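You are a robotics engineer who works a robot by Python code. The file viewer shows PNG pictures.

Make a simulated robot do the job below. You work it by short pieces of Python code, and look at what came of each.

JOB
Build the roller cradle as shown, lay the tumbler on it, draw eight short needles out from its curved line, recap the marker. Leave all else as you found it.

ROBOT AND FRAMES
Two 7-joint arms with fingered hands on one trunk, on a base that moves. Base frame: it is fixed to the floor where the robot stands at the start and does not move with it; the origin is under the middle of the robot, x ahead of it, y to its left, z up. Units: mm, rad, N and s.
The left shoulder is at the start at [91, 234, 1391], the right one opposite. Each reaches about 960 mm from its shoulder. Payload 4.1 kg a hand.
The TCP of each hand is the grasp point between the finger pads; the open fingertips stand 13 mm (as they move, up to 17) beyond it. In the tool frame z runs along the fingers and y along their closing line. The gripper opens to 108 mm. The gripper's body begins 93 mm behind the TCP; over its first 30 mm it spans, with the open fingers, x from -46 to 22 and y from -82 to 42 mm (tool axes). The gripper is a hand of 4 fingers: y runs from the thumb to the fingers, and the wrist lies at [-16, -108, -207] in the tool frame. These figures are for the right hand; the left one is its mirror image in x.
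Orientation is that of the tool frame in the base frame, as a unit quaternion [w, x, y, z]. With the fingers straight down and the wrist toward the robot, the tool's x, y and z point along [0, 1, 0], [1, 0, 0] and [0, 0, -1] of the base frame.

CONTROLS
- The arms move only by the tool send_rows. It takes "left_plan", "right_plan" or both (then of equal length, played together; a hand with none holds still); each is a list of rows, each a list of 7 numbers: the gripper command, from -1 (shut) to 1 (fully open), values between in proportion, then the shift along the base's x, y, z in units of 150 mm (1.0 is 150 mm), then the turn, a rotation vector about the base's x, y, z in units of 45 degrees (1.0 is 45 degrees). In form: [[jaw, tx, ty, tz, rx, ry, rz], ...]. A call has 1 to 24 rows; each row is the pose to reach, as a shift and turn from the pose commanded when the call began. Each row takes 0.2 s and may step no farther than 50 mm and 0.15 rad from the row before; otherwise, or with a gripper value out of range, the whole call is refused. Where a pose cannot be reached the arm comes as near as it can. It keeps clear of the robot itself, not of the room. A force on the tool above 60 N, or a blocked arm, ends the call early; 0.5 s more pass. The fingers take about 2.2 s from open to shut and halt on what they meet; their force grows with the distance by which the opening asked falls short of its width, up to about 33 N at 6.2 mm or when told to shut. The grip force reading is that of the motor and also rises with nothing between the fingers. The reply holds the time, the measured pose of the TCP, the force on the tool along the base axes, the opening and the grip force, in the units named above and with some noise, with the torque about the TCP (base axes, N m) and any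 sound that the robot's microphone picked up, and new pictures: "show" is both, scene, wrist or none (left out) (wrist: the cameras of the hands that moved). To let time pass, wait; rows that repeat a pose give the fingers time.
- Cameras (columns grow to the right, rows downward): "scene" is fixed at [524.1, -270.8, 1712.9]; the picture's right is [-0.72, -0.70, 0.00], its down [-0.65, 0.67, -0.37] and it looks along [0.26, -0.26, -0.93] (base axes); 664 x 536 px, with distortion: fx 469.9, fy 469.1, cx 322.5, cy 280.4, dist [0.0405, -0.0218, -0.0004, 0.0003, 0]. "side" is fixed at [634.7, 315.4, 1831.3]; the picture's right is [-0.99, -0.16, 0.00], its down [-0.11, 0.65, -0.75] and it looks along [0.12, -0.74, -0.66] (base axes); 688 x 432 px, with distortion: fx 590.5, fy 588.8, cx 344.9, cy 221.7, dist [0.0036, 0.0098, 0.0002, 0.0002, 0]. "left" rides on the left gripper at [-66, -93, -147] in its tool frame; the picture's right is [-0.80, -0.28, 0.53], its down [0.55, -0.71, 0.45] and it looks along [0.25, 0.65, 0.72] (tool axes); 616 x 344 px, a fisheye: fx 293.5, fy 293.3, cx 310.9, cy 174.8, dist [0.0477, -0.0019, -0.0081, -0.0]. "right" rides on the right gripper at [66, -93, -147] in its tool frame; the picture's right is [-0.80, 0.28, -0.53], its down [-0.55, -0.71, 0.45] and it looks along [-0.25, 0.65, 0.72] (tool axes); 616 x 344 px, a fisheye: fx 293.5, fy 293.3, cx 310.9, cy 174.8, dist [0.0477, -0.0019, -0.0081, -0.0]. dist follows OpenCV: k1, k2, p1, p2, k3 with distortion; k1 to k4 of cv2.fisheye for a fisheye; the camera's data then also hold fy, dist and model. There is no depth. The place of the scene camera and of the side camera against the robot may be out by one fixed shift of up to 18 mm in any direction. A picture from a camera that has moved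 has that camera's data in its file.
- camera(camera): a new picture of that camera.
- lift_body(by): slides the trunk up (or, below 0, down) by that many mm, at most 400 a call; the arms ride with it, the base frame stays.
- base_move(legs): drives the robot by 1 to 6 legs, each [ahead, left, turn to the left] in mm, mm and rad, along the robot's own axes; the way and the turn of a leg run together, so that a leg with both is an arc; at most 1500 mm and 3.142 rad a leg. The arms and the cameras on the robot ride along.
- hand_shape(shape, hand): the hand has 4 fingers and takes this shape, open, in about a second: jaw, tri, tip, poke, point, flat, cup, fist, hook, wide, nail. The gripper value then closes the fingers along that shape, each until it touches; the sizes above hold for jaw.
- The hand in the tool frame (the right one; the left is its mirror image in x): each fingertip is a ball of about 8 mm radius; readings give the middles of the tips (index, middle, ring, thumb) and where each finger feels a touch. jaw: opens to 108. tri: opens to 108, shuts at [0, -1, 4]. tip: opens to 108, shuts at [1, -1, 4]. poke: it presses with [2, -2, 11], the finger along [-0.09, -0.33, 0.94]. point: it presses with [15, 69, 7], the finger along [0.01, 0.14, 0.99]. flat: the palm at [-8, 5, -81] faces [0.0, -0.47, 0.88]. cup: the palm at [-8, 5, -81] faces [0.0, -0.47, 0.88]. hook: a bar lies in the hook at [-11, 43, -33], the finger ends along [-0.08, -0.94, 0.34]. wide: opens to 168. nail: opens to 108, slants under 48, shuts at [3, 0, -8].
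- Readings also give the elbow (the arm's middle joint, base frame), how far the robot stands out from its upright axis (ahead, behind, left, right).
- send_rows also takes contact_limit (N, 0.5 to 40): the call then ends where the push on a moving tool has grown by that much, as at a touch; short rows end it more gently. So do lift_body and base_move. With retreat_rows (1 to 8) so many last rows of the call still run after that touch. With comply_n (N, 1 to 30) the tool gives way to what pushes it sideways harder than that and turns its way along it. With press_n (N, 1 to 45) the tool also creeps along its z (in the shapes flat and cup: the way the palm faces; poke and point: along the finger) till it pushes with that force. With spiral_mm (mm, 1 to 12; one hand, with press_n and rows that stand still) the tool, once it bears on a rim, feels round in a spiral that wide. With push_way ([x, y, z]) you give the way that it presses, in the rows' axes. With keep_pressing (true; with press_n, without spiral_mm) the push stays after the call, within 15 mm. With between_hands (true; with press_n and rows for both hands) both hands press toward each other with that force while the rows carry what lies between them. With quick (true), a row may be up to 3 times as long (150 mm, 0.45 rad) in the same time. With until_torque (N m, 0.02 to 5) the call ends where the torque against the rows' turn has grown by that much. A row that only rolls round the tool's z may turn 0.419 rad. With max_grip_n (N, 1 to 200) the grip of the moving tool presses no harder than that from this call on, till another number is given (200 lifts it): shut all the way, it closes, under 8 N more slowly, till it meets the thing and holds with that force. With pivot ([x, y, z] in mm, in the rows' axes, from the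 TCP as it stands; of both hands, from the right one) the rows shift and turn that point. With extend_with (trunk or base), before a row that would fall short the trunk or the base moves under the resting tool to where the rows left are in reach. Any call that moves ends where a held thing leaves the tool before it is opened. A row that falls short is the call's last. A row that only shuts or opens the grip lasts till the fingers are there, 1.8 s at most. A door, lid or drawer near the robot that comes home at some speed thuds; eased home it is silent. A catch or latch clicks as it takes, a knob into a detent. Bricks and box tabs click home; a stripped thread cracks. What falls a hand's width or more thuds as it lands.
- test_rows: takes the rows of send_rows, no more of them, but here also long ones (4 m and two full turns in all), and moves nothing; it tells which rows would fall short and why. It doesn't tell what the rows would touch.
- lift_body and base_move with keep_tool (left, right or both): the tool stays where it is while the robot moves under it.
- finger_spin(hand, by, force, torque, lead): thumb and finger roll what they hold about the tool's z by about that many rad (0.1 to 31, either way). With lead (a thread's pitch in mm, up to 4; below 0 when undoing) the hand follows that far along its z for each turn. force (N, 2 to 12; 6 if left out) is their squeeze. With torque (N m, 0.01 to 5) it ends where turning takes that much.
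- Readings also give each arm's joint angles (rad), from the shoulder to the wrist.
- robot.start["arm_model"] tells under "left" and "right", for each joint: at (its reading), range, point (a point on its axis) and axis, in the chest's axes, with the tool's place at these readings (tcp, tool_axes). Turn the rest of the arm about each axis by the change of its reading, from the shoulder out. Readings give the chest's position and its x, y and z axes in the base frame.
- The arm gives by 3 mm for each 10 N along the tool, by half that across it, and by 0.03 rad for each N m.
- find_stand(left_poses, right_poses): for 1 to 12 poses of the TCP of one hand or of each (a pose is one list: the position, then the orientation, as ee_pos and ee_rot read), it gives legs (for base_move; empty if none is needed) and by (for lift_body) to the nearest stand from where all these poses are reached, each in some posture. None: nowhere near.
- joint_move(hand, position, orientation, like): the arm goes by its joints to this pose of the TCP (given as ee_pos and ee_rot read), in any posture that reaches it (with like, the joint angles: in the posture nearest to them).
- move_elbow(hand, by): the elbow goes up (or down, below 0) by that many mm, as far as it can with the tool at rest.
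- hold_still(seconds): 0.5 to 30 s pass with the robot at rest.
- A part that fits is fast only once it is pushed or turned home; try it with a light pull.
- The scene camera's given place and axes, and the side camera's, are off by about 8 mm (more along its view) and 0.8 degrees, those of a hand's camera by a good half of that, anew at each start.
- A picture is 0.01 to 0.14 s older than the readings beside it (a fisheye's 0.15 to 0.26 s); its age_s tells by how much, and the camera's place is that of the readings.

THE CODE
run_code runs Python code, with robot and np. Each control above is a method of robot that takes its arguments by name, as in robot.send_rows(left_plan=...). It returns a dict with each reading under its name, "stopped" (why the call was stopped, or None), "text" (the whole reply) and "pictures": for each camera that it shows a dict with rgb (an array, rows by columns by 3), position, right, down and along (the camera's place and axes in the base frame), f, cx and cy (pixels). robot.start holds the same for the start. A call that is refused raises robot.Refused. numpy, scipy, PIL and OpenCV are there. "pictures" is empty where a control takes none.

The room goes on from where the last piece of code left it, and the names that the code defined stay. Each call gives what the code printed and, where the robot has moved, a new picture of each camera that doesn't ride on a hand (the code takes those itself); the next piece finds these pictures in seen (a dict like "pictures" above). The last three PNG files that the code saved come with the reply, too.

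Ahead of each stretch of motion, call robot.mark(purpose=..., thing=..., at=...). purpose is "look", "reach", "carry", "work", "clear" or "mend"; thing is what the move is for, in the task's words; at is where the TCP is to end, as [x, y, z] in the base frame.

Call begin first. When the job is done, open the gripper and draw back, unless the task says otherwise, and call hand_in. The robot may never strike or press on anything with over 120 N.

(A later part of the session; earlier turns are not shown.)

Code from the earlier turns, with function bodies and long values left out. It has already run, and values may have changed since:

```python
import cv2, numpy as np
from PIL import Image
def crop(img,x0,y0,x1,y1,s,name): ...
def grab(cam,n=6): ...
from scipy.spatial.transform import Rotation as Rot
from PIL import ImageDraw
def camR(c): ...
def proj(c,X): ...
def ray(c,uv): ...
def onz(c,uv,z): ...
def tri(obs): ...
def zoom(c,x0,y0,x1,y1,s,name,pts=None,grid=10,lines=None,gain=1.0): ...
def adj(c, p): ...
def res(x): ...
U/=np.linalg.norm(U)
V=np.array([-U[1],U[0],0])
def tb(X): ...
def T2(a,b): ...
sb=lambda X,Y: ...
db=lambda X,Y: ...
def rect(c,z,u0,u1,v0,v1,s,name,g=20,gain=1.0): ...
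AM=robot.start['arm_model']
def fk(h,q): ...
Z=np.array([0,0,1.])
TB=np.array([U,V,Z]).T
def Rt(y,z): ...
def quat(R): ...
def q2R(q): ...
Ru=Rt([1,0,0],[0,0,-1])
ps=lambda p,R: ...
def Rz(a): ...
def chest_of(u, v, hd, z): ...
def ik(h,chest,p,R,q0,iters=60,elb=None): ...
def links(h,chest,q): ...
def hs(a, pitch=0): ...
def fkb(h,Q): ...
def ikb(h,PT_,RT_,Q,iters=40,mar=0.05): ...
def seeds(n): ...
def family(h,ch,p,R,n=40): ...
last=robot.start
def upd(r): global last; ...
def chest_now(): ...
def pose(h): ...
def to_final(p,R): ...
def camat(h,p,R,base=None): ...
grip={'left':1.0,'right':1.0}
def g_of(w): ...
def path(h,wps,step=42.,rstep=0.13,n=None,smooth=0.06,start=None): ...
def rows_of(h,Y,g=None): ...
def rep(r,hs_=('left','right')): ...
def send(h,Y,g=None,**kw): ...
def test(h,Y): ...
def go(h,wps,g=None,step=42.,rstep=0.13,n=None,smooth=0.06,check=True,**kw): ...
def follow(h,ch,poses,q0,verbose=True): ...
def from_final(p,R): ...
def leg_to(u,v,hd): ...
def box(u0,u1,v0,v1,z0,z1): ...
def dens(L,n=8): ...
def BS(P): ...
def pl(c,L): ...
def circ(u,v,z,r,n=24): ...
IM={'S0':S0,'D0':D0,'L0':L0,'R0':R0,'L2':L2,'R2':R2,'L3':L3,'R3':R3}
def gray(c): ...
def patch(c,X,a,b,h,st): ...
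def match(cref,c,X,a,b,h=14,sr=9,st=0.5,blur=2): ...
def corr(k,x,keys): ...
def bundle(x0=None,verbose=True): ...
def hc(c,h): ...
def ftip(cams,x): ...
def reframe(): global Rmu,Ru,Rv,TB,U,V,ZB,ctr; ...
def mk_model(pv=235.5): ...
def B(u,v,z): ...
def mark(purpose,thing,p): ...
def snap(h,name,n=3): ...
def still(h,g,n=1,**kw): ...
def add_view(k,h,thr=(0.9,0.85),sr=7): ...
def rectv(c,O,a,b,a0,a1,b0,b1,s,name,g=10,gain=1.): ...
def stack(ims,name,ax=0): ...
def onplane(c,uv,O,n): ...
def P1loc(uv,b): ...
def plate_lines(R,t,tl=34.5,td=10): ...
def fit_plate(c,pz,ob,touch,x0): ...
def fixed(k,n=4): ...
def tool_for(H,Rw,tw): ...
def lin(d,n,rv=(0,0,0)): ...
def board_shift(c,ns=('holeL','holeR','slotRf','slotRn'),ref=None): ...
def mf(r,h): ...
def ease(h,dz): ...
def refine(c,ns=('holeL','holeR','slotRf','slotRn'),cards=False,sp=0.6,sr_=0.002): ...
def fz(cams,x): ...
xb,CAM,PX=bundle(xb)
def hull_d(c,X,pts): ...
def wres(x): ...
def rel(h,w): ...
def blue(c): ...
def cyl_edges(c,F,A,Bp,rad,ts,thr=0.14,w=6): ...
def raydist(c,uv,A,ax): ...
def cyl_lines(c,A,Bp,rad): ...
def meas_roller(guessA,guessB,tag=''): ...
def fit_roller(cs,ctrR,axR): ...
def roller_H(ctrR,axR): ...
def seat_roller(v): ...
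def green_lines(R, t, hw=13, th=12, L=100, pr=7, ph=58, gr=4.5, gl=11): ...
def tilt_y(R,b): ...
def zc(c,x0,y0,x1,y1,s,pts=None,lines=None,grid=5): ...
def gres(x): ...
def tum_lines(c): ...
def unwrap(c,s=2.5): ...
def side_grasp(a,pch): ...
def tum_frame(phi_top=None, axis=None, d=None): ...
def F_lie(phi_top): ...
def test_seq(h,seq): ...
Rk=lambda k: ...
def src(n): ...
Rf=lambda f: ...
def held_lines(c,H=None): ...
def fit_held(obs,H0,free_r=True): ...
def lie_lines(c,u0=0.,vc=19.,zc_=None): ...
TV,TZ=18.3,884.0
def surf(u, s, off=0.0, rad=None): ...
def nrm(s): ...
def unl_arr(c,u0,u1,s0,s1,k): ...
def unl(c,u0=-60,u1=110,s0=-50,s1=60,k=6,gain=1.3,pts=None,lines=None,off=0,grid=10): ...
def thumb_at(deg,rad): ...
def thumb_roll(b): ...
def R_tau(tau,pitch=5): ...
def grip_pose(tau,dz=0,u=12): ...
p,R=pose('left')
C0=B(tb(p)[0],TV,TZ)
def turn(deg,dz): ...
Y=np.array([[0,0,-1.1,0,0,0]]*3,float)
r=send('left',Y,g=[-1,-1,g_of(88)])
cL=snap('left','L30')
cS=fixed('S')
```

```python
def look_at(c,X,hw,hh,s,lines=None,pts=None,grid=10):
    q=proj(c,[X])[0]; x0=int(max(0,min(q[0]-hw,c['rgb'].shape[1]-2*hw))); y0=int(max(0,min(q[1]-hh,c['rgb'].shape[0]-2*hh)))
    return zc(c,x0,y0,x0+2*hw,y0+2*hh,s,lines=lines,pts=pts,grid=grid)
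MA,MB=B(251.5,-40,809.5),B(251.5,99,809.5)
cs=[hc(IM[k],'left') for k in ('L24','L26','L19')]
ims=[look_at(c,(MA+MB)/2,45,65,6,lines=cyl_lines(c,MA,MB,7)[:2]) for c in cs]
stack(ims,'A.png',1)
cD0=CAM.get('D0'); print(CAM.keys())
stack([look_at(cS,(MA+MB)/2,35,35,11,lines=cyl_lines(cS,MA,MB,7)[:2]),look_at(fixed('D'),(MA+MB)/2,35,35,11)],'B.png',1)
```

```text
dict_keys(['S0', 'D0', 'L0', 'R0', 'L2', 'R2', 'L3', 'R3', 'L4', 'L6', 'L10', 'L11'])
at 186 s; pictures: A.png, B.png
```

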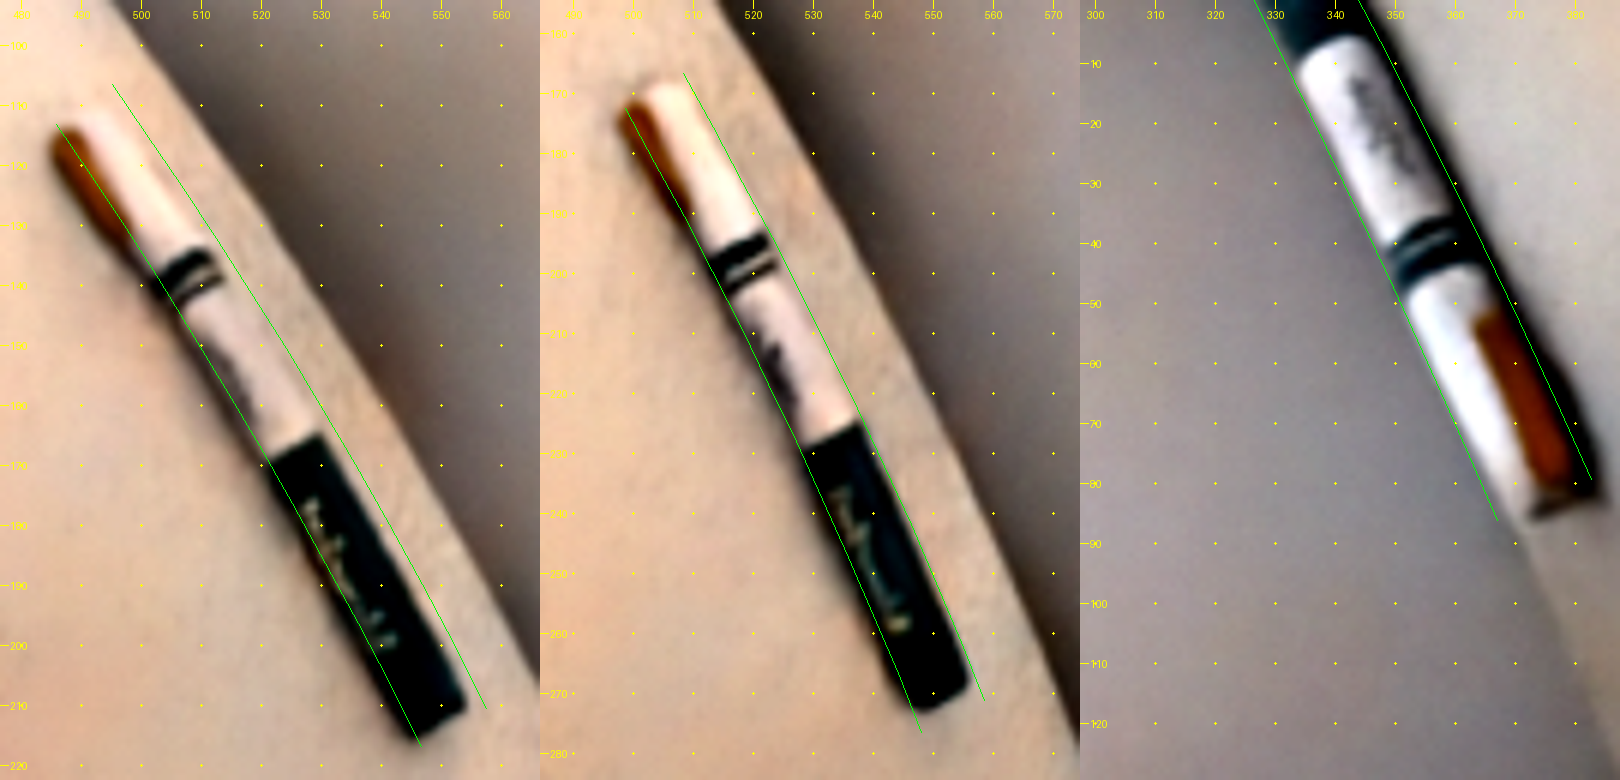

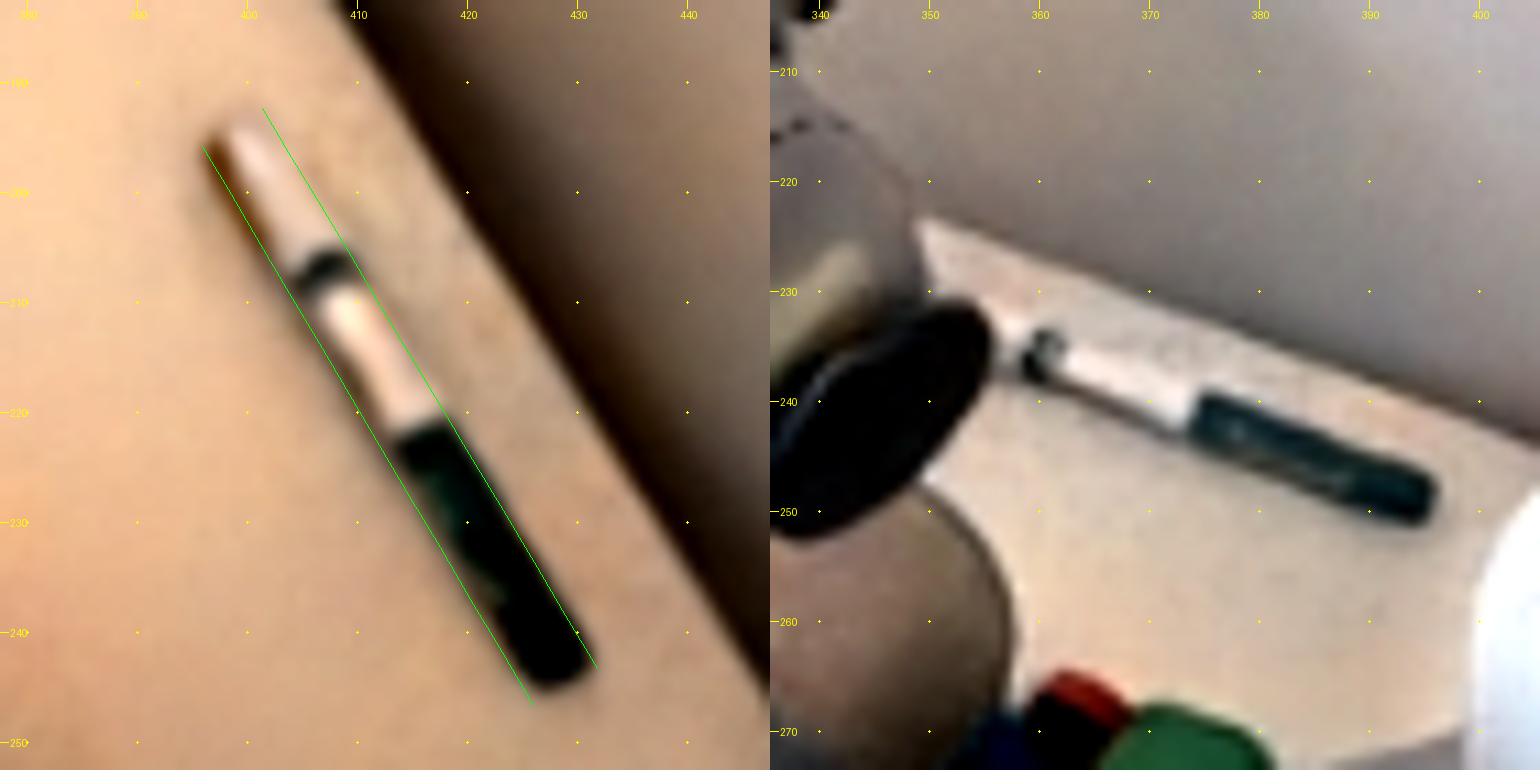

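```python
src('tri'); cD=fixed('D'); c24,c26,c19=cs
feat={'gw':[(c24,(525.7,167.1)),(c26,(533.2,226.8)),(c19,(339.5,7.5)),(cS,(415.9,221.6)),(cD,(373.8,241.1))],
'end':[(c24,(549.5,212.7)),(c26,(551.5,270.5)),(cS,(428.3,244)),(cD,(395.5,248.6))],
'ring':[(c24,(506.3,137.3)),(c26,(517.3,196)),(c19,(356,44.5)),(cS,(406.7,207.3)),(cD,(359.5,235.8))],
'cap':[(c24,(490.5,112)),(c26,(504,169.5)),(c19,(374,83)),(cS,(399,193.8))]}
for k,o in feat.items():
    X=tri(o); X0=X[0] if isinstance(X,tuple) else X
    print(k,tb(X0).round(1), X[1] if isinstance(X,tuple) else '', [tb(onz(c,uv,808.5))[:2].round(1).tolist() for c,uv in o])
for c,a,b in [(c24,(521.3,169.5),(530,164.7)),(c26,(528.7,228.8),(537.7,224.7))]:
    X=B(250,20,808.5); print('dia',raydist(c,a,X,V)+raydist(c,b,X,V), np.linalg.norm(X-c['position'])*np.arccos(ray(c,a)@ray(c,b)))
```

```text
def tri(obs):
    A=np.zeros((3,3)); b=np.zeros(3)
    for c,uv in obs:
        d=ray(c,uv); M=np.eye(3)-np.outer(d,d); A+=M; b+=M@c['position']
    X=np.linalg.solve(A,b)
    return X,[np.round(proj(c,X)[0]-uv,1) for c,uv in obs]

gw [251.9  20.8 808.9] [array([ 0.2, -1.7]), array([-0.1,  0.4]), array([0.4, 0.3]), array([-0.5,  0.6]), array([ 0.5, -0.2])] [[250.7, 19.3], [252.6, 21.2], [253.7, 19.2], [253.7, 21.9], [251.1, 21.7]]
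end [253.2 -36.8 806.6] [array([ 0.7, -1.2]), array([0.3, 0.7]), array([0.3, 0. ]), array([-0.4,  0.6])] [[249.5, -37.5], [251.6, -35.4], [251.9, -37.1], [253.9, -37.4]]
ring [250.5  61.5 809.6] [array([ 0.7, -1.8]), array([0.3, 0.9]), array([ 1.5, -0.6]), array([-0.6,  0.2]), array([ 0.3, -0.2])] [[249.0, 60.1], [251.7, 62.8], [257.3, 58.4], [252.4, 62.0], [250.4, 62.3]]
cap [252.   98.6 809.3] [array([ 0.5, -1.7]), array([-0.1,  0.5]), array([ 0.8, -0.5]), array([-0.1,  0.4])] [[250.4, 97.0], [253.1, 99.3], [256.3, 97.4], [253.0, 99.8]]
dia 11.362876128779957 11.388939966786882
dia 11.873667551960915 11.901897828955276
at 186 s; pictures: none, as the robot has not moved
```

```python
print([ (k) for k in IM.keys()])
def toolcam(h):
    c=snap(h,'tmp',1); p,R=pose(h); q=dict(c)
    q['position']=R.T@(c['position']-p); q['right']=R.T@c['right']; q['down']=R.T@c['down']; q['along']=R.T@c['along']; return q
tcL=toolcam('left'); tcR=toolcam('right'); print(tcL['position'],tcR['position'])
def tool_grid(img,name):
    c=dict(tcL); c['rgb']=img
    k=5; yy,zz=np.meshgrid(np.arange(-20,100,1/k),np.arange(-110,25,1/k)); X=np.stack([np.full(yy.size,-9.),yy.ravel(),zz.ravel()],1)
    p=proj(c,X).astype(np.float32).reshape(*yy.shape,2); I=Image.fromarray(np.clip(cv2.remap(img,p[...,0],p[...,1],cv2.INTER_CUBIC)*1.5,0,255).astype(np.uint8)); d=ImageDraw.Draw(I)
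    for y in range(-20,100,10):
        d.text(((y+20)*k-5,0),str(y),fill=(255,255,0))
        for z in range(-110,25,10): d.ellipse([(y+20)*k-1,(z+110)*k-1,(y+20)*k+1,(z+110)*k+1],fill=(255,255,0))
    for z in range(-110,25,10): d.text((0,(z+110)*k-5),str(z),fill=(255,255,0))
    d.text((300,20),name,fill=(0,255,0)); return I
stack([tool_grid(IM[k]['rgb'],k) for k in ('L18','L4','L6')],'A.png',1)
```

```text
['S0', 'D0', 'L0', 'R0', 'L2', 'R2', 'L3', 'R3', 'L4', 'L6', 'L10', 'L11', 'L12', 'L13', 'L14', 'L15', 'L16', 'L17', 'L18', 'R18', 'L19', 'L20', 'L21', 'R21', 'L22', 'R22', 'L23', 'R23', 'L24', 'L25', 'L26', 'L27', 'R27', 'L28', 'L29', 'L30']
[ -70.85493047  -96.57352352 -147.7120258 ] [  67.24558345 -100.49601491 -153.10458167]
at 186 s; pictures: A.png
```

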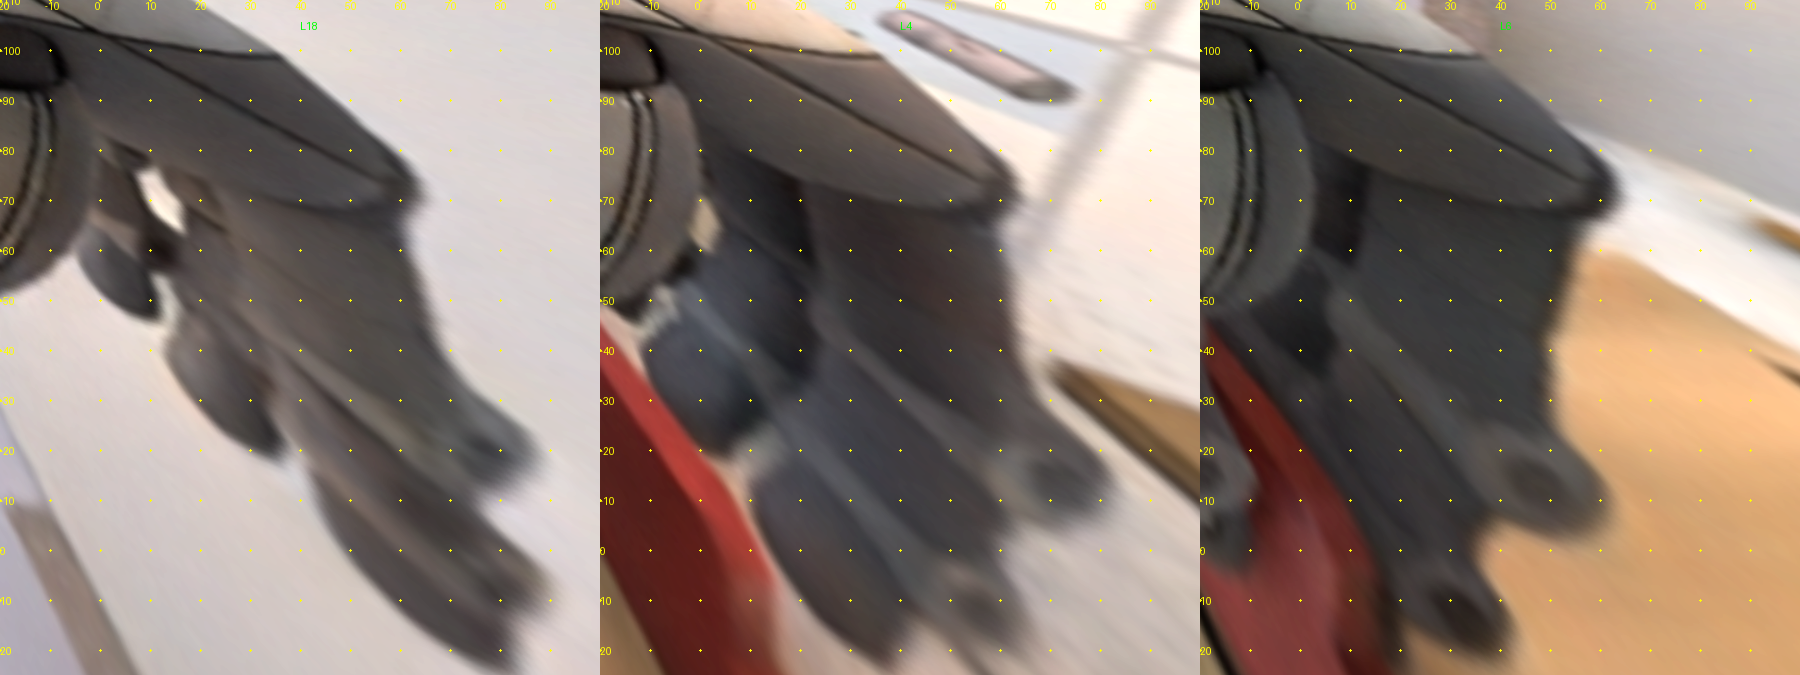

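```python
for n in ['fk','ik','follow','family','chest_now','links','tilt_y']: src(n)
print(tb(np.array([524.1,-270.8,1712.9])), tb(np.array([634.7,315.4,1831.3])))
for h in ('left','right'): print(h,[j['range'] for j in robot.start['arm_model'][h]['joints']] if 'joints' in robot.start['arm_model'][h] else robot.start['arm_model'][h].keys())
```

```text
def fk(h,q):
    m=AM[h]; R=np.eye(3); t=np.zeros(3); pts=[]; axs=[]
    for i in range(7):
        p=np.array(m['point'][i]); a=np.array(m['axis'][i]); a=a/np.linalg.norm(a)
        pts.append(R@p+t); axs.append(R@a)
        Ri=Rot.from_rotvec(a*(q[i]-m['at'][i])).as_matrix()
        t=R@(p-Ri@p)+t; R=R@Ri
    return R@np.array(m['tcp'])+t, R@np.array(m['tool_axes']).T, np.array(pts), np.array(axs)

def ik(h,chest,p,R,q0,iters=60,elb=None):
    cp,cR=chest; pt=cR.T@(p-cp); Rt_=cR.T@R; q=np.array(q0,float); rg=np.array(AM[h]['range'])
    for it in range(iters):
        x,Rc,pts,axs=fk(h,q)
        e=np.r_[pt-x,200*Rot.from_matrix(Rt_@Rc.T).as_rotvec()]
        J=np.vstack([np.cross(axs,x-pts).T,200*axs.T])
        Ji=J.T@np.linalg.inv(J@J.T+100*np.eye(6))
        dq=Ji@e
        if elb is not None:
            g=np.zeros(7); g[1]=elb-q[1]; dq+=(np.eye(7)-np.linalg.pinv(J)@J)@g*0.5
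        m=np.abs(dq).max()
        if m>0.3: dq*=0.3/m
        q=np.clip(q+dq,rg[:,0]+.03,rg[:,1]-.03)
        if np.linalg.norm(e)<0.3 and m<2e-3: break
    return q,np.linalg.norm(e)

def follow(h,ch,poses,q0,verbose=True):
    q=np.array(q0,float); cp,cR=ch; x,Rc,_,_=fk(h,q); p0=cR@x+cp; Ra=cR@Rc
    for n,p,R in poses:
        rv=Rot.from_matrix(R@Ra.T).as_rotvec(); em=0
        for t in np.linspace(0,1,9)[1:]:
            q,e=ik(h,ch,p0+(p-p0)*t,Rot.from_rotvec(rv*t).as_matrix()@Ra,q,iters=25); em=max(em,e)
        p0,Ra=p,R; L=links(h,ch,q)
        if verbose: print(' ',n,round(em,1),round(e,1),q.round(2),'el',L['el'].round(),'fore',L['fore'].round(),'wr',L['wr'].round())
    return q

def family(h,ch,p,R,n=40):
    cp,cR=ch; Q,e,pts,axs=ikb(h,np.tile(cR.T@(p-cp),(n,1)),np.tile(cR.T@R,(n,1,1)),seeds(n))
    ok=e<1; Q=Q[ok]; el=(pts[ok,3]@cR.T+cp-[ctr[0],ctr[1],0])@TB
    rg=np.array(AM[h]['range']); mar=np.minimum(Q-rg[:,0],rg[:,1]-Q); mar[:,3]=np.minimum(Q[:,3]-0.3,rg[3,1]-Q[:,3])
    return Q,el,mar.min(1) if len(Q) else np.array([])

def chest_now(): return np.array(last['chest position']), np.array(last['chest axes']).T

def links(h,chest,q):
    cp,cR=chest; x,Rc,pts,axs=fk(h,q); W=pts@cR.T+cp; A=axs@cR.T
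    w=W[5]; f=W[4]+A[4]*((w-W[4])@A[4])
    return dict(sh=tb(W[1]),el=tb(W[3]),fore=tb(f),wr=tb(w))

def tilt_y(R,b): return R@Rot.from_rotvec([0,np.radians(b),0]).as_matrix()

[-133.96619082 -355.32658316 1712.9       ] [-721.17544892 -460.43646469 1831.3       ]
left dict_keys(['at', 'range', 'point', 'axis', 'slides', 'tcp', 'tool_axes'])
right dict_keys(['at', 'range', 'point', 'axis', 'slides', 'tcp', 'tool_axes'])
at 186 s; pictures: none, as the robot has not moved
```

```python
def Rl(a,pitch=0):
    a=np.radians(a); p=np.radians(pitch); return Rt([-np.cos(a),np.sin(a),0],[np.sin(a)*np.cos(p),np.cos(a)*np.cos(p),-np.sin(p)])
ch=chest_now(); qL=last['left_joint angles']; qR=last['right_joint angles']
print(np.round(AM['left']['range'],2).tolist()); print(np.round(AM['right']['range'],2).tolist())
p,R=pose('left'); Rm=tilt_y(Ru,-3); print((TB.T@Rm).round(3))
q1=follow('left',ch,[('out',p-R[:,2]*60,R),('hov',B(245,8,880),Ru),('pick',B(252,8,814),Ru),('up',B(235,8,900),Ru)],qL)
for a in (45,60,75,90):
    print('a',a); follow('left',ch,[('unc',B(20,-10,1130),Rl(a)),('draw',B(10,18,1001),Rl(a))],q1)
for a in (-20,-40,-60):
  for P in [(20,-10,1050),(60,0,1030),(-20,-40,1050)]:
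    print('R a',a,P); follow('right',ch,[('up',B(130,-170,1000),hs(a,50)),('cap',B(*P),hs(a))],qR)
```

```text
[[-1.15, 2.97], [-0.4, 2.57], [-2.57, 2.57], [0.03, 2.51], [-2.86, 2.86], [-2.01, 2.01], [-3.0, 3.0]]
[[-1.15, 2.97], [-0.4, 2.57], [-2.57, 2.57], [0.03, 2.51], [-2.86, 2.86], [-2.01, 2.01], [-3.0, 3.0]]
[[-0.     1.     0.   ]
 [ 0.999  0.    -0.052]
 [-0.052  0.    -0.999]]
  out 0.1 0.1 [ 0.94  0.48 -1.13  1.9   0.89 -1.69  1.9 ] el [-371.   58. 1126.] fore [ -49.  -14. 1159.] wr [ -31.   47. 1171.]
  hov 0.2 0.2 [ 1.22  0.07 -1.5   1.21  1.   -0.68  0.4 ] el [-195.   15. 1171.] fore [ 117.  -36. 1072.] wr [ 137.   24. 1087.]
  pick 0.2 0.0 [ 1.15 -0.04 -1.55  0.98  1.05 -0.56  0.27] el [-175.  -20. 1141.] fore [ 130.  -38. 1010.] wr [ 144.   24. 1021.]
  up 0.2 0.1 [ 1.24  0.12 -1.48  1.31  0.98 -0.72  0.44] el [-208.   29. 1180.] fore [ 105.  -35. 1090.] wr [ 127.   24. 1107.]
a 45
  unc 1.6 1.6 [-0.28 -0.37 -0.83  1.88 -1.72 -0.87  2.67] el [-290. -411.  967.] fore [ -21. -237. 1055.] wr [ -51. -233. 1113.]
  draw 19.0 19.0 [-0.07 -0.07 -0.86  1.63 -1.63 -1.1   2.97] el [-369. -312.  929.] fore [ -55. -206.  920.] wr [ -60. -205.  985.]
a 60
  unc 1.1 1.1 [-0.38 -0.37 -0.78  2.02 -1.38 -0.53  2.34] el [-300. -437.  974.] fore [ -63. -226. 1068.] wr [-106. -207. 1113.]
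  draw 12.7 12.7 [-0.19 -0.05 -0.71  1.75 -1.64 -0.63  2.97] el [-396. -348.  930.] fore [-109. -182.  920.] wr [-115. -179.  985.]
a 75
  unc 0.3 0.0 [-0.34 -0.34 -0.75  2.19 -0.63 -0.53  1.66] el [-308. -424.  965.] fore [-101. -208. 1108.] wr [-152. -168. 1114.]
  draw 0.0 0.0 [-0.38 -0.3  -0.54  1.9  -0.55 -0.13  1.69] el [-329. -429.  962.] fore [-111. -180.  977.] wr [-162. -140.  985.]
a 90
  unc 0.2 0.2 [-0.13 -0.08 -0.69  2.3  -0.21 -0.68  1.59] el [-375. -328.  929.] fore [-148. -170. 1112.] wr [-187. -118. 1114.]
  draw 0.0 0.0 [-0.19  0.01 -0.6   2.   -0.09 -0.27  1.57] el [-420. -337.  928.] fore [-158. -142.  985.] wr [-197.  -90.  985.]
R a -20 (20, -10, 1050)
  up 91.3 91.3 [-0.46 -0.32 -0.31  2.48 -0.34 -1.35  0.8 ] el [-145. -531.  969.] fore [  16. -276. 1106.] wr [  71. -310. 1101.]
  cap 80.0 4.8 [-0.52 -0.37 -0.52  2.21 -0.22 -0.3   1.27] el [-174. -533.  985.] fore [ -69. -226. 1051.] wr [ -10. -244. 1032.]
R a -20 (60, 0, 1030)
  up 91.3 91.3 [-0.46 -0.32 -0.31  2.48 -0.34 -1.35  0.8 ] el [-145. -531.  969.] fore [  16. -276. 1106.] wr [  71. -310. 1101.]
  cap 76.0 0.0 [-0.42 -0.36 -0.38  2.19 -0.   -0.33  1.14] el [-153. -513.  971.] fore [ -27. -214. 1041.] wr [  29. -232. 1014.]
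R a -20 (-20, -40, 1050)
  up 91.3 91.3 [-0.46 -0.32 -0.31  2.48 -0.34 -1.35  0.8 ] el [-145. -531.  969.] fore [  16. -276. 1106.] wr [  71. -310. 1101.]
  cap 83.8 5.8 [-0.69 -0.37 -0.66  2.22 -0.31 -0.2   1.28] el [-204. -573. 1013.] fore [-110. -257. 1049.] wr [ -50. -274. 1032.]
R a -40 (20, -10, 1050)
  up 113.2 113.2 [-0.32 -0.23 -0.02  2.48  0.16 -1.59  0.55] el [ -88. -517.  945.] fore [  92. -287. 1103.] wr [ 147. -314. 1081.]
  cap 103.5 0.2 [-0.36 -0.37 -0.21  2.36  0.64 -0.81  0.66] el [-143. -496.  965.] fore [  31. -240. 1085.] wr [  70. -238. 1034.]
R a -40 (60, 0, 1030)
  up 113.2 113.2 [-0.32 -0.23 -0.02  2.48  0.16 -1.59  0.55] el [ -88. -517.  945.] fore [  92. -287. 1103.] wr [ 147. -314. 1081.]
  cap 97.4 0.2 [-0.26 -0.37 -0.02  2.29  0.78 -0.87  0.58] el [-124. -471.  956.] fore [  75. -230. 1068.] wr [ 110. -228. 1014.]
R a -40 (-20, -40, 1050)
  up 113.2 113.2 [-0.32 -0.23 -0.02  2.48  0.16 -1.59  0.55] el [ -88. -517.  945.] fore [  92. -287. 1103.] wr [ 147. -314. 1081.]
  cap 109.8 0.0 [-0.53 -0.37 -0.37  2.42  0.61 -0.74  0.61] el [-171. -539.  984.] fore [  -7. -270. 1087.] wr [  30. -268. 1034.]
R a -60 (20, -10, 1050)
  up 78.0 78.0 [-0.2  -0.01  0.18  2.48  0.65 -1.71  0.49] el [   7. -521.  929.] fore [ 163. -302. 1123.] wr [ 221. -313. 1095.]
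  cap 63.4 0.2 [-0.12 -0.37  0.13  2.3   1.   -1.28  0.55] el [-101. -431.  950.] fore [ 114. -220. 1089.] wr [ 145. -207. 1034.]
R a -60 (60, 0, 1030)
  up 78.0 78.0 [-0.2  -0.01  0.18  2.48  0.65 -1.71  0.49] el [   7. -521.  929.] fore [ 163. -302. 1123.] wr [ 221. -313. 1095.]
  cap 57.0 0.0 [-0.01 -0.37  0.31  2.2   1.07 -1.36  0.48] el [ -82. -403.  949.] fore [ 158. -209. 1072.] wr [ 185. -197. 1014.]
R a -60 (-20, -40, 1050)
  up 78.0 78.0 [-0.2  -0.01  0.18  2.48  0.65 -1.71  0.49] el [   7. -521.  929.] fore [ 163. -302. 1123.] wr [ 221. -313. 1095.]
  cap 69.7 0.3 [-0.29 -0.37 -0.03  2.39  0.97 -1.22  0.53] el [-128. -477.  957.] fore [  75. -250. 1090.] wr [ 105. -237. 1034.]
at 186 s; pictures: none, as the robot has not moved
```

```python
def fam(h,p,R,name,k=6):
    Q,el,mar=family(h,ch,p,R,n=120); ok=(mar>0.1)&(np.abs(Q[:,4])<1.9); Q,el,mar=Q[ok],el[ok],mar[ok]
    o=np.argsort(Q[:,1]); print(name,len(Q))
    for i in o[np.linspace(0,len(o)-1,k).astype(int)] if len(o) else []: print('   ',Q[i].round(2),el[i].round(),mar[i].round(2))
for a in (60,80,100): fam('left',B(10,18,1001),Rl(a),f'L draw {a}')
for a in (80,100): fam('left',B(40,0,1110),Rl(a),f'L unc {a}')
for a in (-20,-45): fam('right',B(40,0,1040),hs(a),f'R cap {a}')
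```

```text
L draw 60 4
    [ 0.85  0.4  -1.87  1.84 -0.75 -1.9  -2.74] [-369.   19. 1071.] 0.11
    [ 0.85  0.4  -1.87  1.84 -0.75 -1.9  -2.74] [-369.   19. 1071.] 0.11
    [ 0.79  0.4  -1.8   1.83 -0.81 -1.84 -2.79] [-382.    8. 1056.] 0.16
    [ 0.79  0.4  -1.8   1.83 -0.81 -1.84 -2.79] [-382.    8. 1056.] 0.16
    [ 0.75  0.41 -1.75  1.82 -0.85 -1.8  -2.83] [-391.   -2. 1045.] 0.17
    [ 0.71  0.41 -1.71  1.82 -0.88 -1.77 -2.86] [-397.  -10. 1037.] 0.14
L draw 80 39
    [-0.37 -0.3  -0.51  2.04  0.1  -0.29  1.07] [-330. -424.  960.] 0.1
    [-0.34 -0.24 -0.55  1.99 -0.12 -0.24  1.33] [-347. -413.  952.] 0.16
    [-0.31 -0.18 -0.57  1.93 -0.43 -0.19  1.7 ] [-365. -398.  944.] 0.22
    [-0.29 -0.15 -0.57  1.91 -0.59 -0.17  1.89] [-374. -390.  941.] 0.25
    [ 1.09  0.53 -2.13  1.9  -0.79 -1.66 -2.47] [-379.   75. 1157.] 0.35
    [ 0.68  0.61 -1.64  1.87 -1.03 -1.29 -2.78] [-471.    6. 1061.] 0.23
L draw 100 79
    [-0.22 -0.3  -0.22  2.12  0.83 -0.81  0.53] [-322. -375.  947.] 0.1
    [-0.18 -0.07 -0.39  2.11  0.71 -0.57  0.81] [-393. -337.  929.] 0.33
    [-0.12  0.1  -0.54  2.08  0.49 -0.4   1.14] [-441. -298.  926.] 0.44
    [-0.08  0.2  -0.64  2.03  0.22 -0.28  1.48] [-468. -269.  930.] 0.48
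    [ 1.23  0.63 -2.25  1.82 -1.03 -1.34 -2.2 ] [-394.   99. 1219.] 0.32
    [ 0.83  0.77 -1.71  1.81 -1.23 -0.93 -2.43] [-496.   48. 1127.] 0.57
L unc 80 41
    [-0.26 -0.3  -0.7   2.14 -0.46 -0.52  1.59] [-314. -396.  954.] 0.1
    [-0.22 -0.24 -0.71  2.13 -0.55 -0.53  1.73] [-331. -378.  945.] 0.16
    [-0.18 -0.18 -0.73  2.11 -0.63 -0.54  1.87] [-346. -359.  938.] 0.22
    [-0.04  0.01 -0.81  2.09 -0.82 -0.65  2.26] [-394. -288.  926.] 0.41
    [ 1.26  0.52 -2.04  2.15 -0.62 -1.76 -2.62] [-346.   94. 1218.] 0.25
    [ 0.98  0.57 -1.76  2.12 -0.76 -1.57 -2.89] [-403.   65. 1135.] 0.12
L unc 100 65
    [-0.14 -0.3  -0.44  2.28  0.4  -0.86  0.96] [-304. -352.  947.] 0.1
    [-0.1  -0.18 -0.51  2.27  0.32 -0.78  1.14] [-340. -326.  934.] 0.22
    [-0.03 -0.02 -0.6   2.25  0.17 -0.67  1.4 ] [-385. -285.  926.] 0.27
    [ 0.02  0.09 -0.67  2.22  0.04 -0.61  1.62] [-413. -253.  927.] 0.29
    [ 0.27  0.45 -0.93  2.12 -0.56 -0.54  2.56] [-491. -118.  972.] 0.4
    [ 1.02  0.77 -1.73  2.08 -0.91 -1.04 -2.67] [-466.   81. 1182.] 0.33
R cap -20 39
    [-0.43 -0.3  -0.47  2.13 -0.39 -0.27  1.54] [-138. -527.  965.] 0.1
    [-0.4  -0.23 -0.48  2.09 -0.62 -0.25  1.83] [-115. -534.  956.] 0.17
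    [-0.37 -0.16 -0.49  2.06 -0.85 -0.26  2.12] [ -88. -541.  948.] 0.24
    [-0.31 -0.02 -0.52  2.03 -1.1  -0.34  2.49] [ -32. -550.  937.] 0.39
    [ 0.97  0.71 -2.01  2.09 -0.82 -1.81 -2.62] [ 316. -266. 1150.] 0.2
    [ 0.72  0.75 -1.71  2.08 -0.95 -1.6  -2.81] [ 317. -335. 1095.] 0.2
R cap -45 81
    [-0.25 -0.28 -0.09  2.31  0.78 -0.87  0.66] [ -98. -484.  946.] 0.12
    [-0.24 -0.02 -0.29  2.29  0.62 -0.62  0.97] [ -14. -527.  931.] 0.23
    [-0.21  0.15 -0.41  2.25  0.41 -0.46  1.26] [  43. -544.  932.] 0.26
    [-0.19  0.22 -0.47  2.23  0.26 -0.39  1.45] [  70. -548.  935.] 0.29
    [-0.09  0.45 -0.62  2.07 -0.58 -0.22  2.45] [ 161. -547.  957.] 0.45
    [ 0.78  0.99 -1.69  2.01 -1.19 -1.02 -2.47] [ 371. -370. 1166.] 0.51
at 186 s; pictures: none, as the robot has not moved
```

```python
p,R=pose('left'); Rm=tilt_y(Ru,-3)
def slerp(Ra,Rb,f): return Rot.from_rotvec(f*Rot.from_matrix(Rb@Ra.T).as_rotvec()).as_matrix()@Ra
Pm=B(251.8,2,815)
test_seq('left',[('out',p-R[:,2]*60,R),('mid',B(150,20,975),slerp(R,Rm,.7)),('hov',Pm+Z*45,Rm),('pick',Pm,Rm),('up',B(235,2,900),Rm),('m',B(150,0,1040),slerp(Rm,Rl(90),.45)),('unc',B(50,0,1115),Rl(90)),('draw',B(-20,18,1005),Rl(90)),('draw',B(45,18,1005),Rl(90))])
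mark('reach','marker',Pm)
wps=[(p-R[:,2]*35,R),(p-R[:,2]*70+U*10,slerp(R,Rm,.08)),(B(130,25,975),slerp(R,Rm,.62)),(B(225,5,930),slerp(R,Rm,.95)),(Pm+Z*40-U*1,Rm)]
Y=path('left',wps,step=32,rstep=0.115,smooth=0.04); n=len(Y); print(n)
g=np.r_[np.full(4,grip['left']),np.linspace(grip['left'],g_of(28),n-4-5),np.full(5,g_of(28))]
for y in Y: print(tb(p+y[:3]).round(),end=' ')
print(test('left',Y))
```

```text
test: every row is in reach
19
[ 10.  24. 896.] [ 10.  35. 918.] [ 16.  46. 940.] [ 28.  48. 950.] [ 42.  45. 955.] [ 57.  42. 958.] [ 72.  38. 962.] [ 87.  35. 965.] [102.  31. 968.] [117.  28. 971.] [133.  24. 971.] [152.  20. 964.] [172.  16. 955.] [192.  12. 945.] [212.   8. 935.] [227.   5. 917.] [239.   3. 889.] [247.   2. 865.] [251.   2. 855.] test: every row is in reach
True
at 186 s; pictures: scene, side
```

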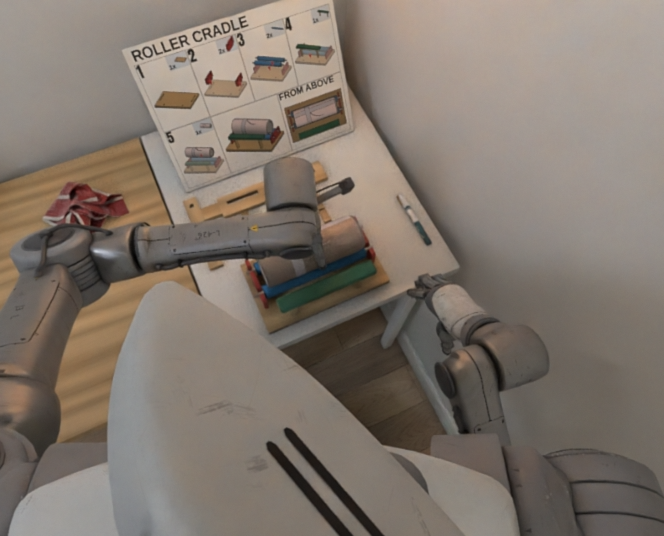

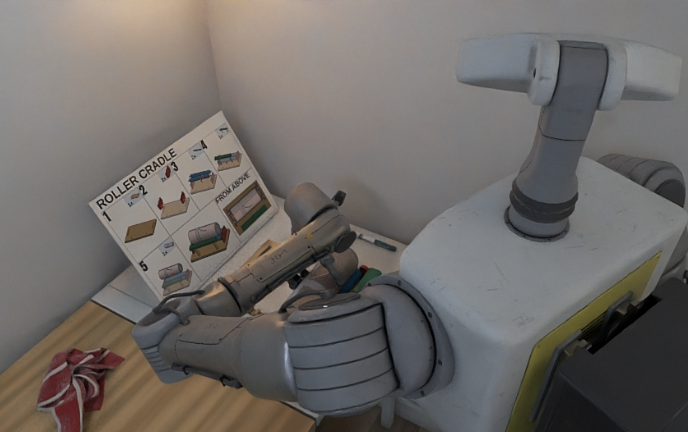

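```python
r=send('left',Y,g=g); print(r.get('heard'), r['left_fingertips'])
cL=snap('left','L31'); cS=fixed('S'); IM['S31']=cS; cD=fixed('D'); IM['D31']=cD; cR=snap('right','R31')
MA,MB=B(251.8,-37,808.6),B(251.8,98.5,808.6)
zoom(cL,100,60,560,344,3,'L.png',lines=cyl_lines(cL,MA,MB,6),grid=20,gain=1.3)
stack([unl(cS,k=5)],'U.png',0)
```

```text
t 190.4 stopped: None
  left tcp [250.    2.  856.2] y [ 1.    -0.004  0.016] z [ 0.016 -0.044 -0.999] F [-8.6  0.5  4.1] M [ 0.07 -0.43  0.09] w 26.9 gf 0.0 el [-194.    2. 1148.] q [1.15, 0.03, -1.44, 1.15, 1.02, -0.67, 0.31]
   ['left_touch: [-, [8.5, 58.0, -34.9], -, -]', "left joints allow a turn about the tool's z of: [0.524, -1.222]"]
None [[-8.0, 20.9, 4.1], [9.9, 17.7, 2.6], [26.9, 21.9, 0.7], [0.8, -22.0, 2.9]]
at 190 s; pictures: scene, side, L.png, U.png
```

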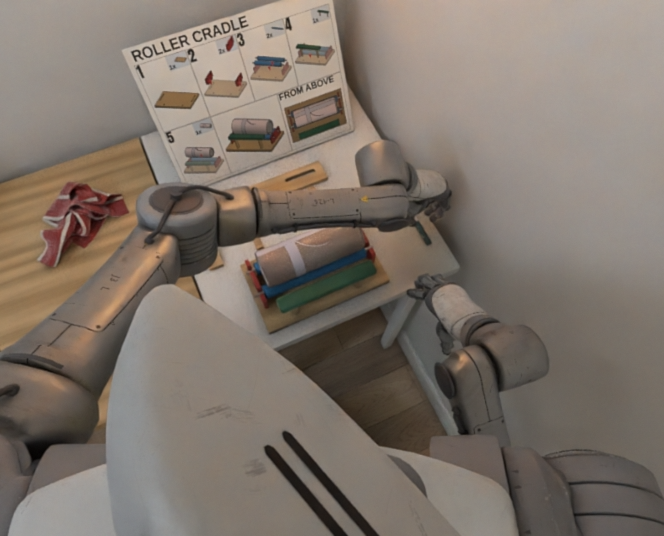

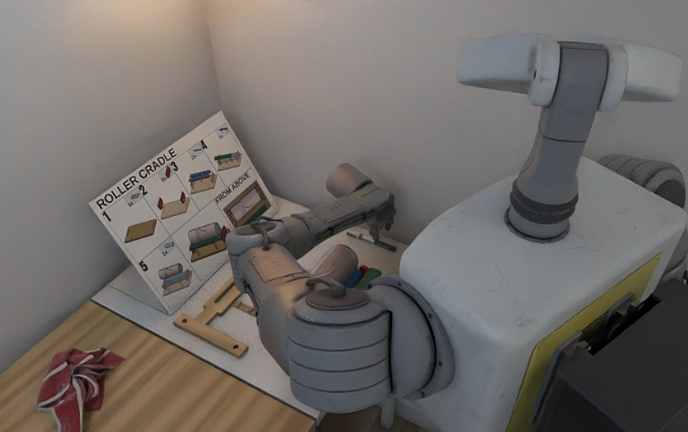

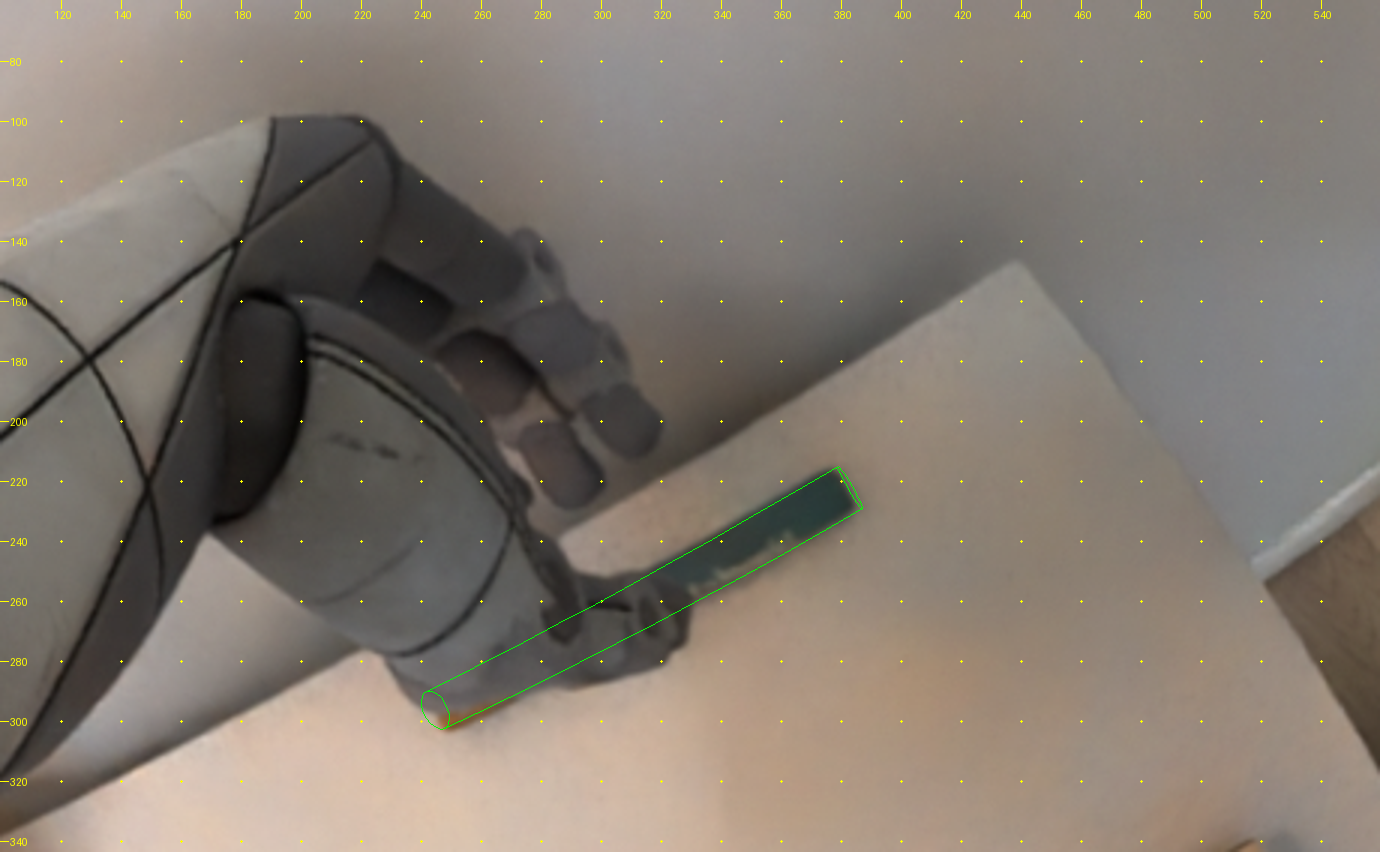

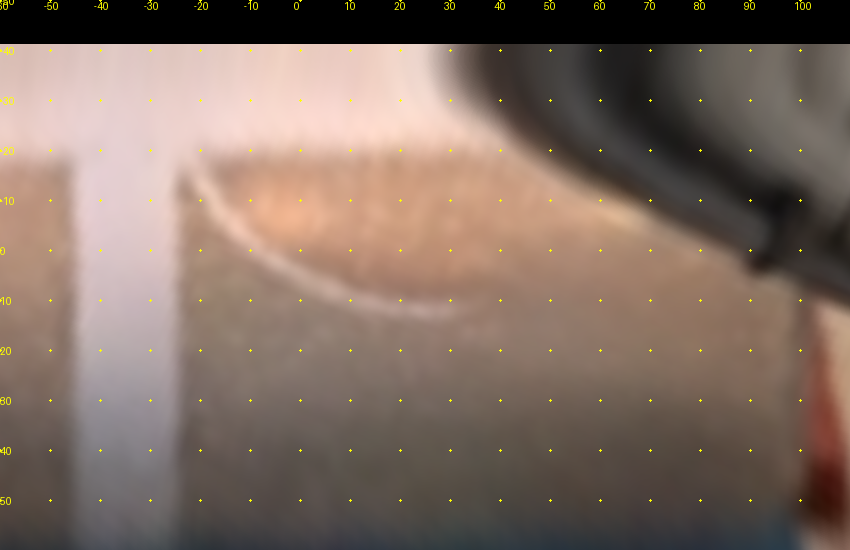

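```python
Rm2=Rot.from_rotvec(-V*np.radians(2.5)).as_matrix()@Rm; print((TB.T@Rm2).round(3))
p,R=pose('left'); Pm=B(247,2,815.3)
mark('reach','marker',Pm)
Y=np.array([rel('left',w) for w in [(B(245.5,2,856),Rm2),(B(245,2,846),Rm2),(B(245,2,833),Rm2),(B(245.3,2,826),Rm2)]])
r=send('left',Y,g=g_of(27)); print(r.get('heard'), r['left_fingertips'])
cL=snap('left','L32'); zoom(cL,180,160,460,320,5,'L.png',lines=cyl_lines(cL,MA,MB,6),grid=20,gain=1.3)
p,R=pose('left')
for t in r['left_fingertips']: print(tb(p+R@np.array(t)).round(1))
```

```text
[[ 0.002  0.999  0.044]
 [ 0.999  0.    -0.052]
 [-0.052  0.044 -0.998]]
t 192.0 stopped: None
  left tcp [247.5   1.6 825.3] y [ 1.    -0.002  0.027] z [ 0.027 -0.058 -0.998] F [0.4 0.7 0.5] M [-0.05 -0.01 -0.01] w 27.6 gf 0.2 el [-195.  -10. 1131.] q [1.11, 0.01, -1.46, 1.09, 1.02, -0.61, 0.26]
   ["left joints allow a turn about the tool's z of: [0.175, -1.047]"]
None [[-8.0, 20.9, 4.1], [9.6, 22.0, 5.3], [26.9, 21.9, 0.7], [0.8, -22.0, 2.9]]
[268.5  -6.7 822.2]
[269.7  10.8 820. ]
[269.5  28.4 823.6]
[225.6   2.3 821.8]
at 192 s; pictures: scene, side, L.png
```

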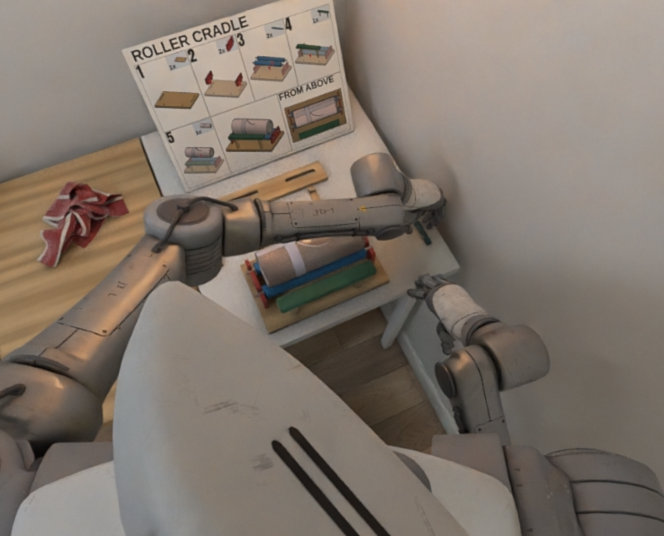

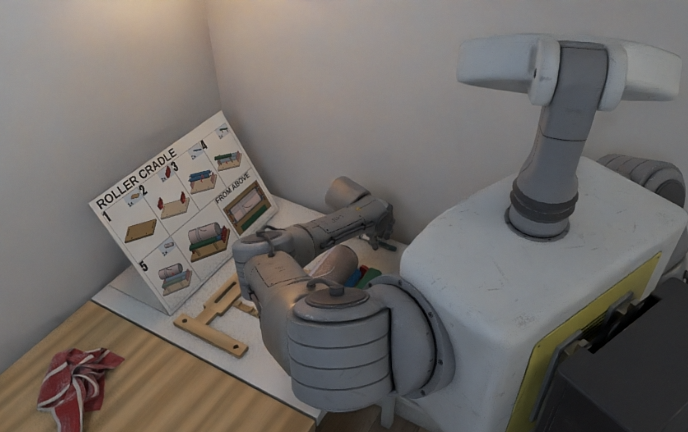

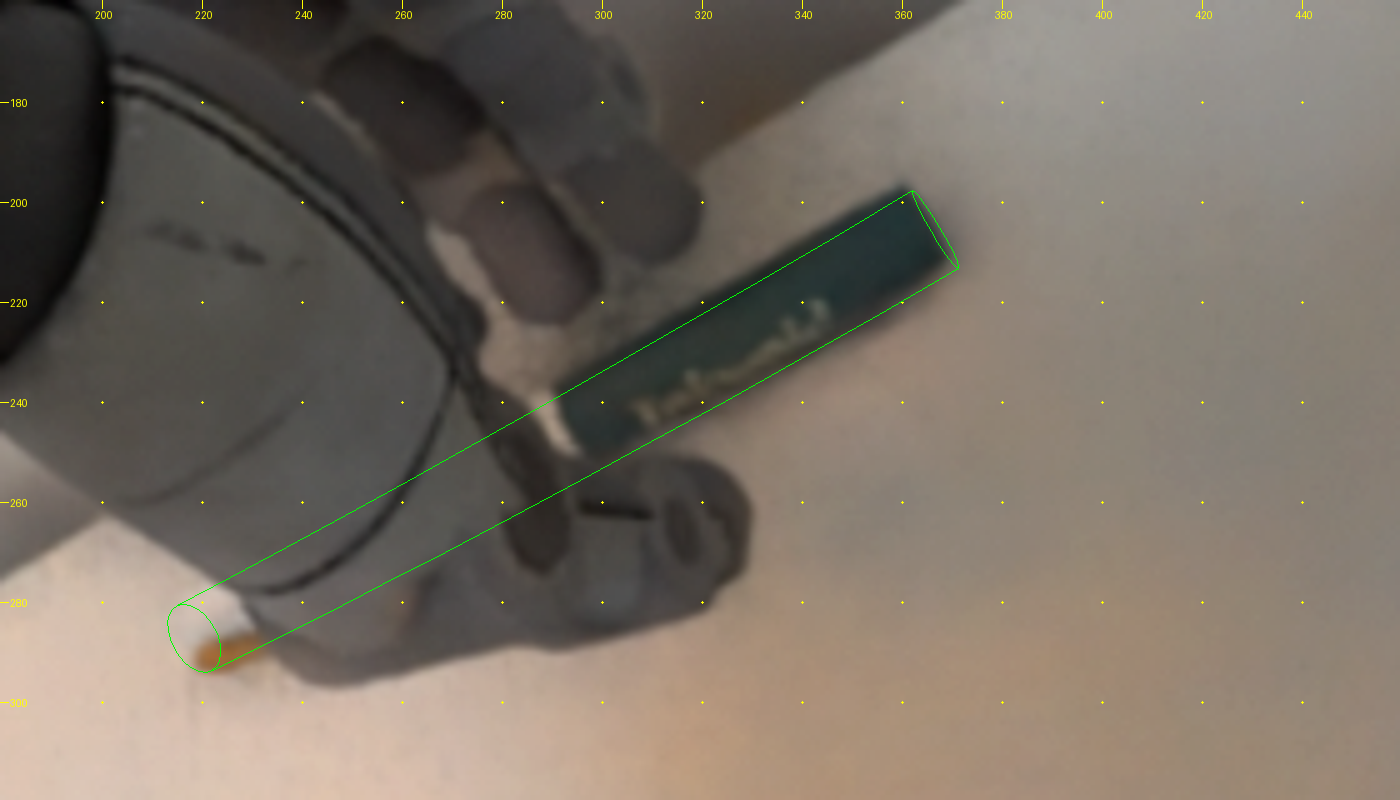

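```python
r=send('left',lin((0,0,-13),6),contact_limit=2.5); print(r.get('heard'), r['left_fingertips'])
p,R=pose('left')
for t in r['left_fingertips']: print(tb(p+R@np.array(t)).round(1))
cL=snap('left','L33'); zoom(cL,180,160,460,320,5,'L.png',lines=cyl_lines(cL,MA,MB,6),grid=20,gain=1.3)
```

```text
t 194.1 stopped: stopped in row 6 (left hand): the force on the tool changed by as much as was asked; the commanded pose now lies on the row's line, as far along as the tool got
  left tcp [245.5   1.7 813.8] y [ 1.    -0.002  0.025] z [ 0.025 -0.058 -0.998] F [-0.   0.1  1.5] M [0.03 0.06 0.02] w 27.3 gf 0.1 el [-193.  -12. 1124.] q [1.1, -0.0, -1.46, 1.05, 1.03, -0.59, 0.24]
   ['left_touch: [-, [13.6, 19.3, 13.0], -, [-3.5, -24.5, 13.2]]', "left joints allow a turn about the tool's z of: [0.175, -1.047]", "stopped in row 6 (left hand): the force on the tool changed by as much as was asked; the commanded pose now lies on the row's line, as far along as the tool got"]
None [[-8.0, 20.9, 4.1], [10.5, 20.9, 5.0], [26.9, 21.9, 0.7], [0.8, -22.0, 2.9]]
[266.5  -6.6 810.7]
[266.5  11.8 808.7]
[267.5  28.4 812.1]
[223.6   2.3 810.3]
at 194 s; pictures: scene, side, L.png
```

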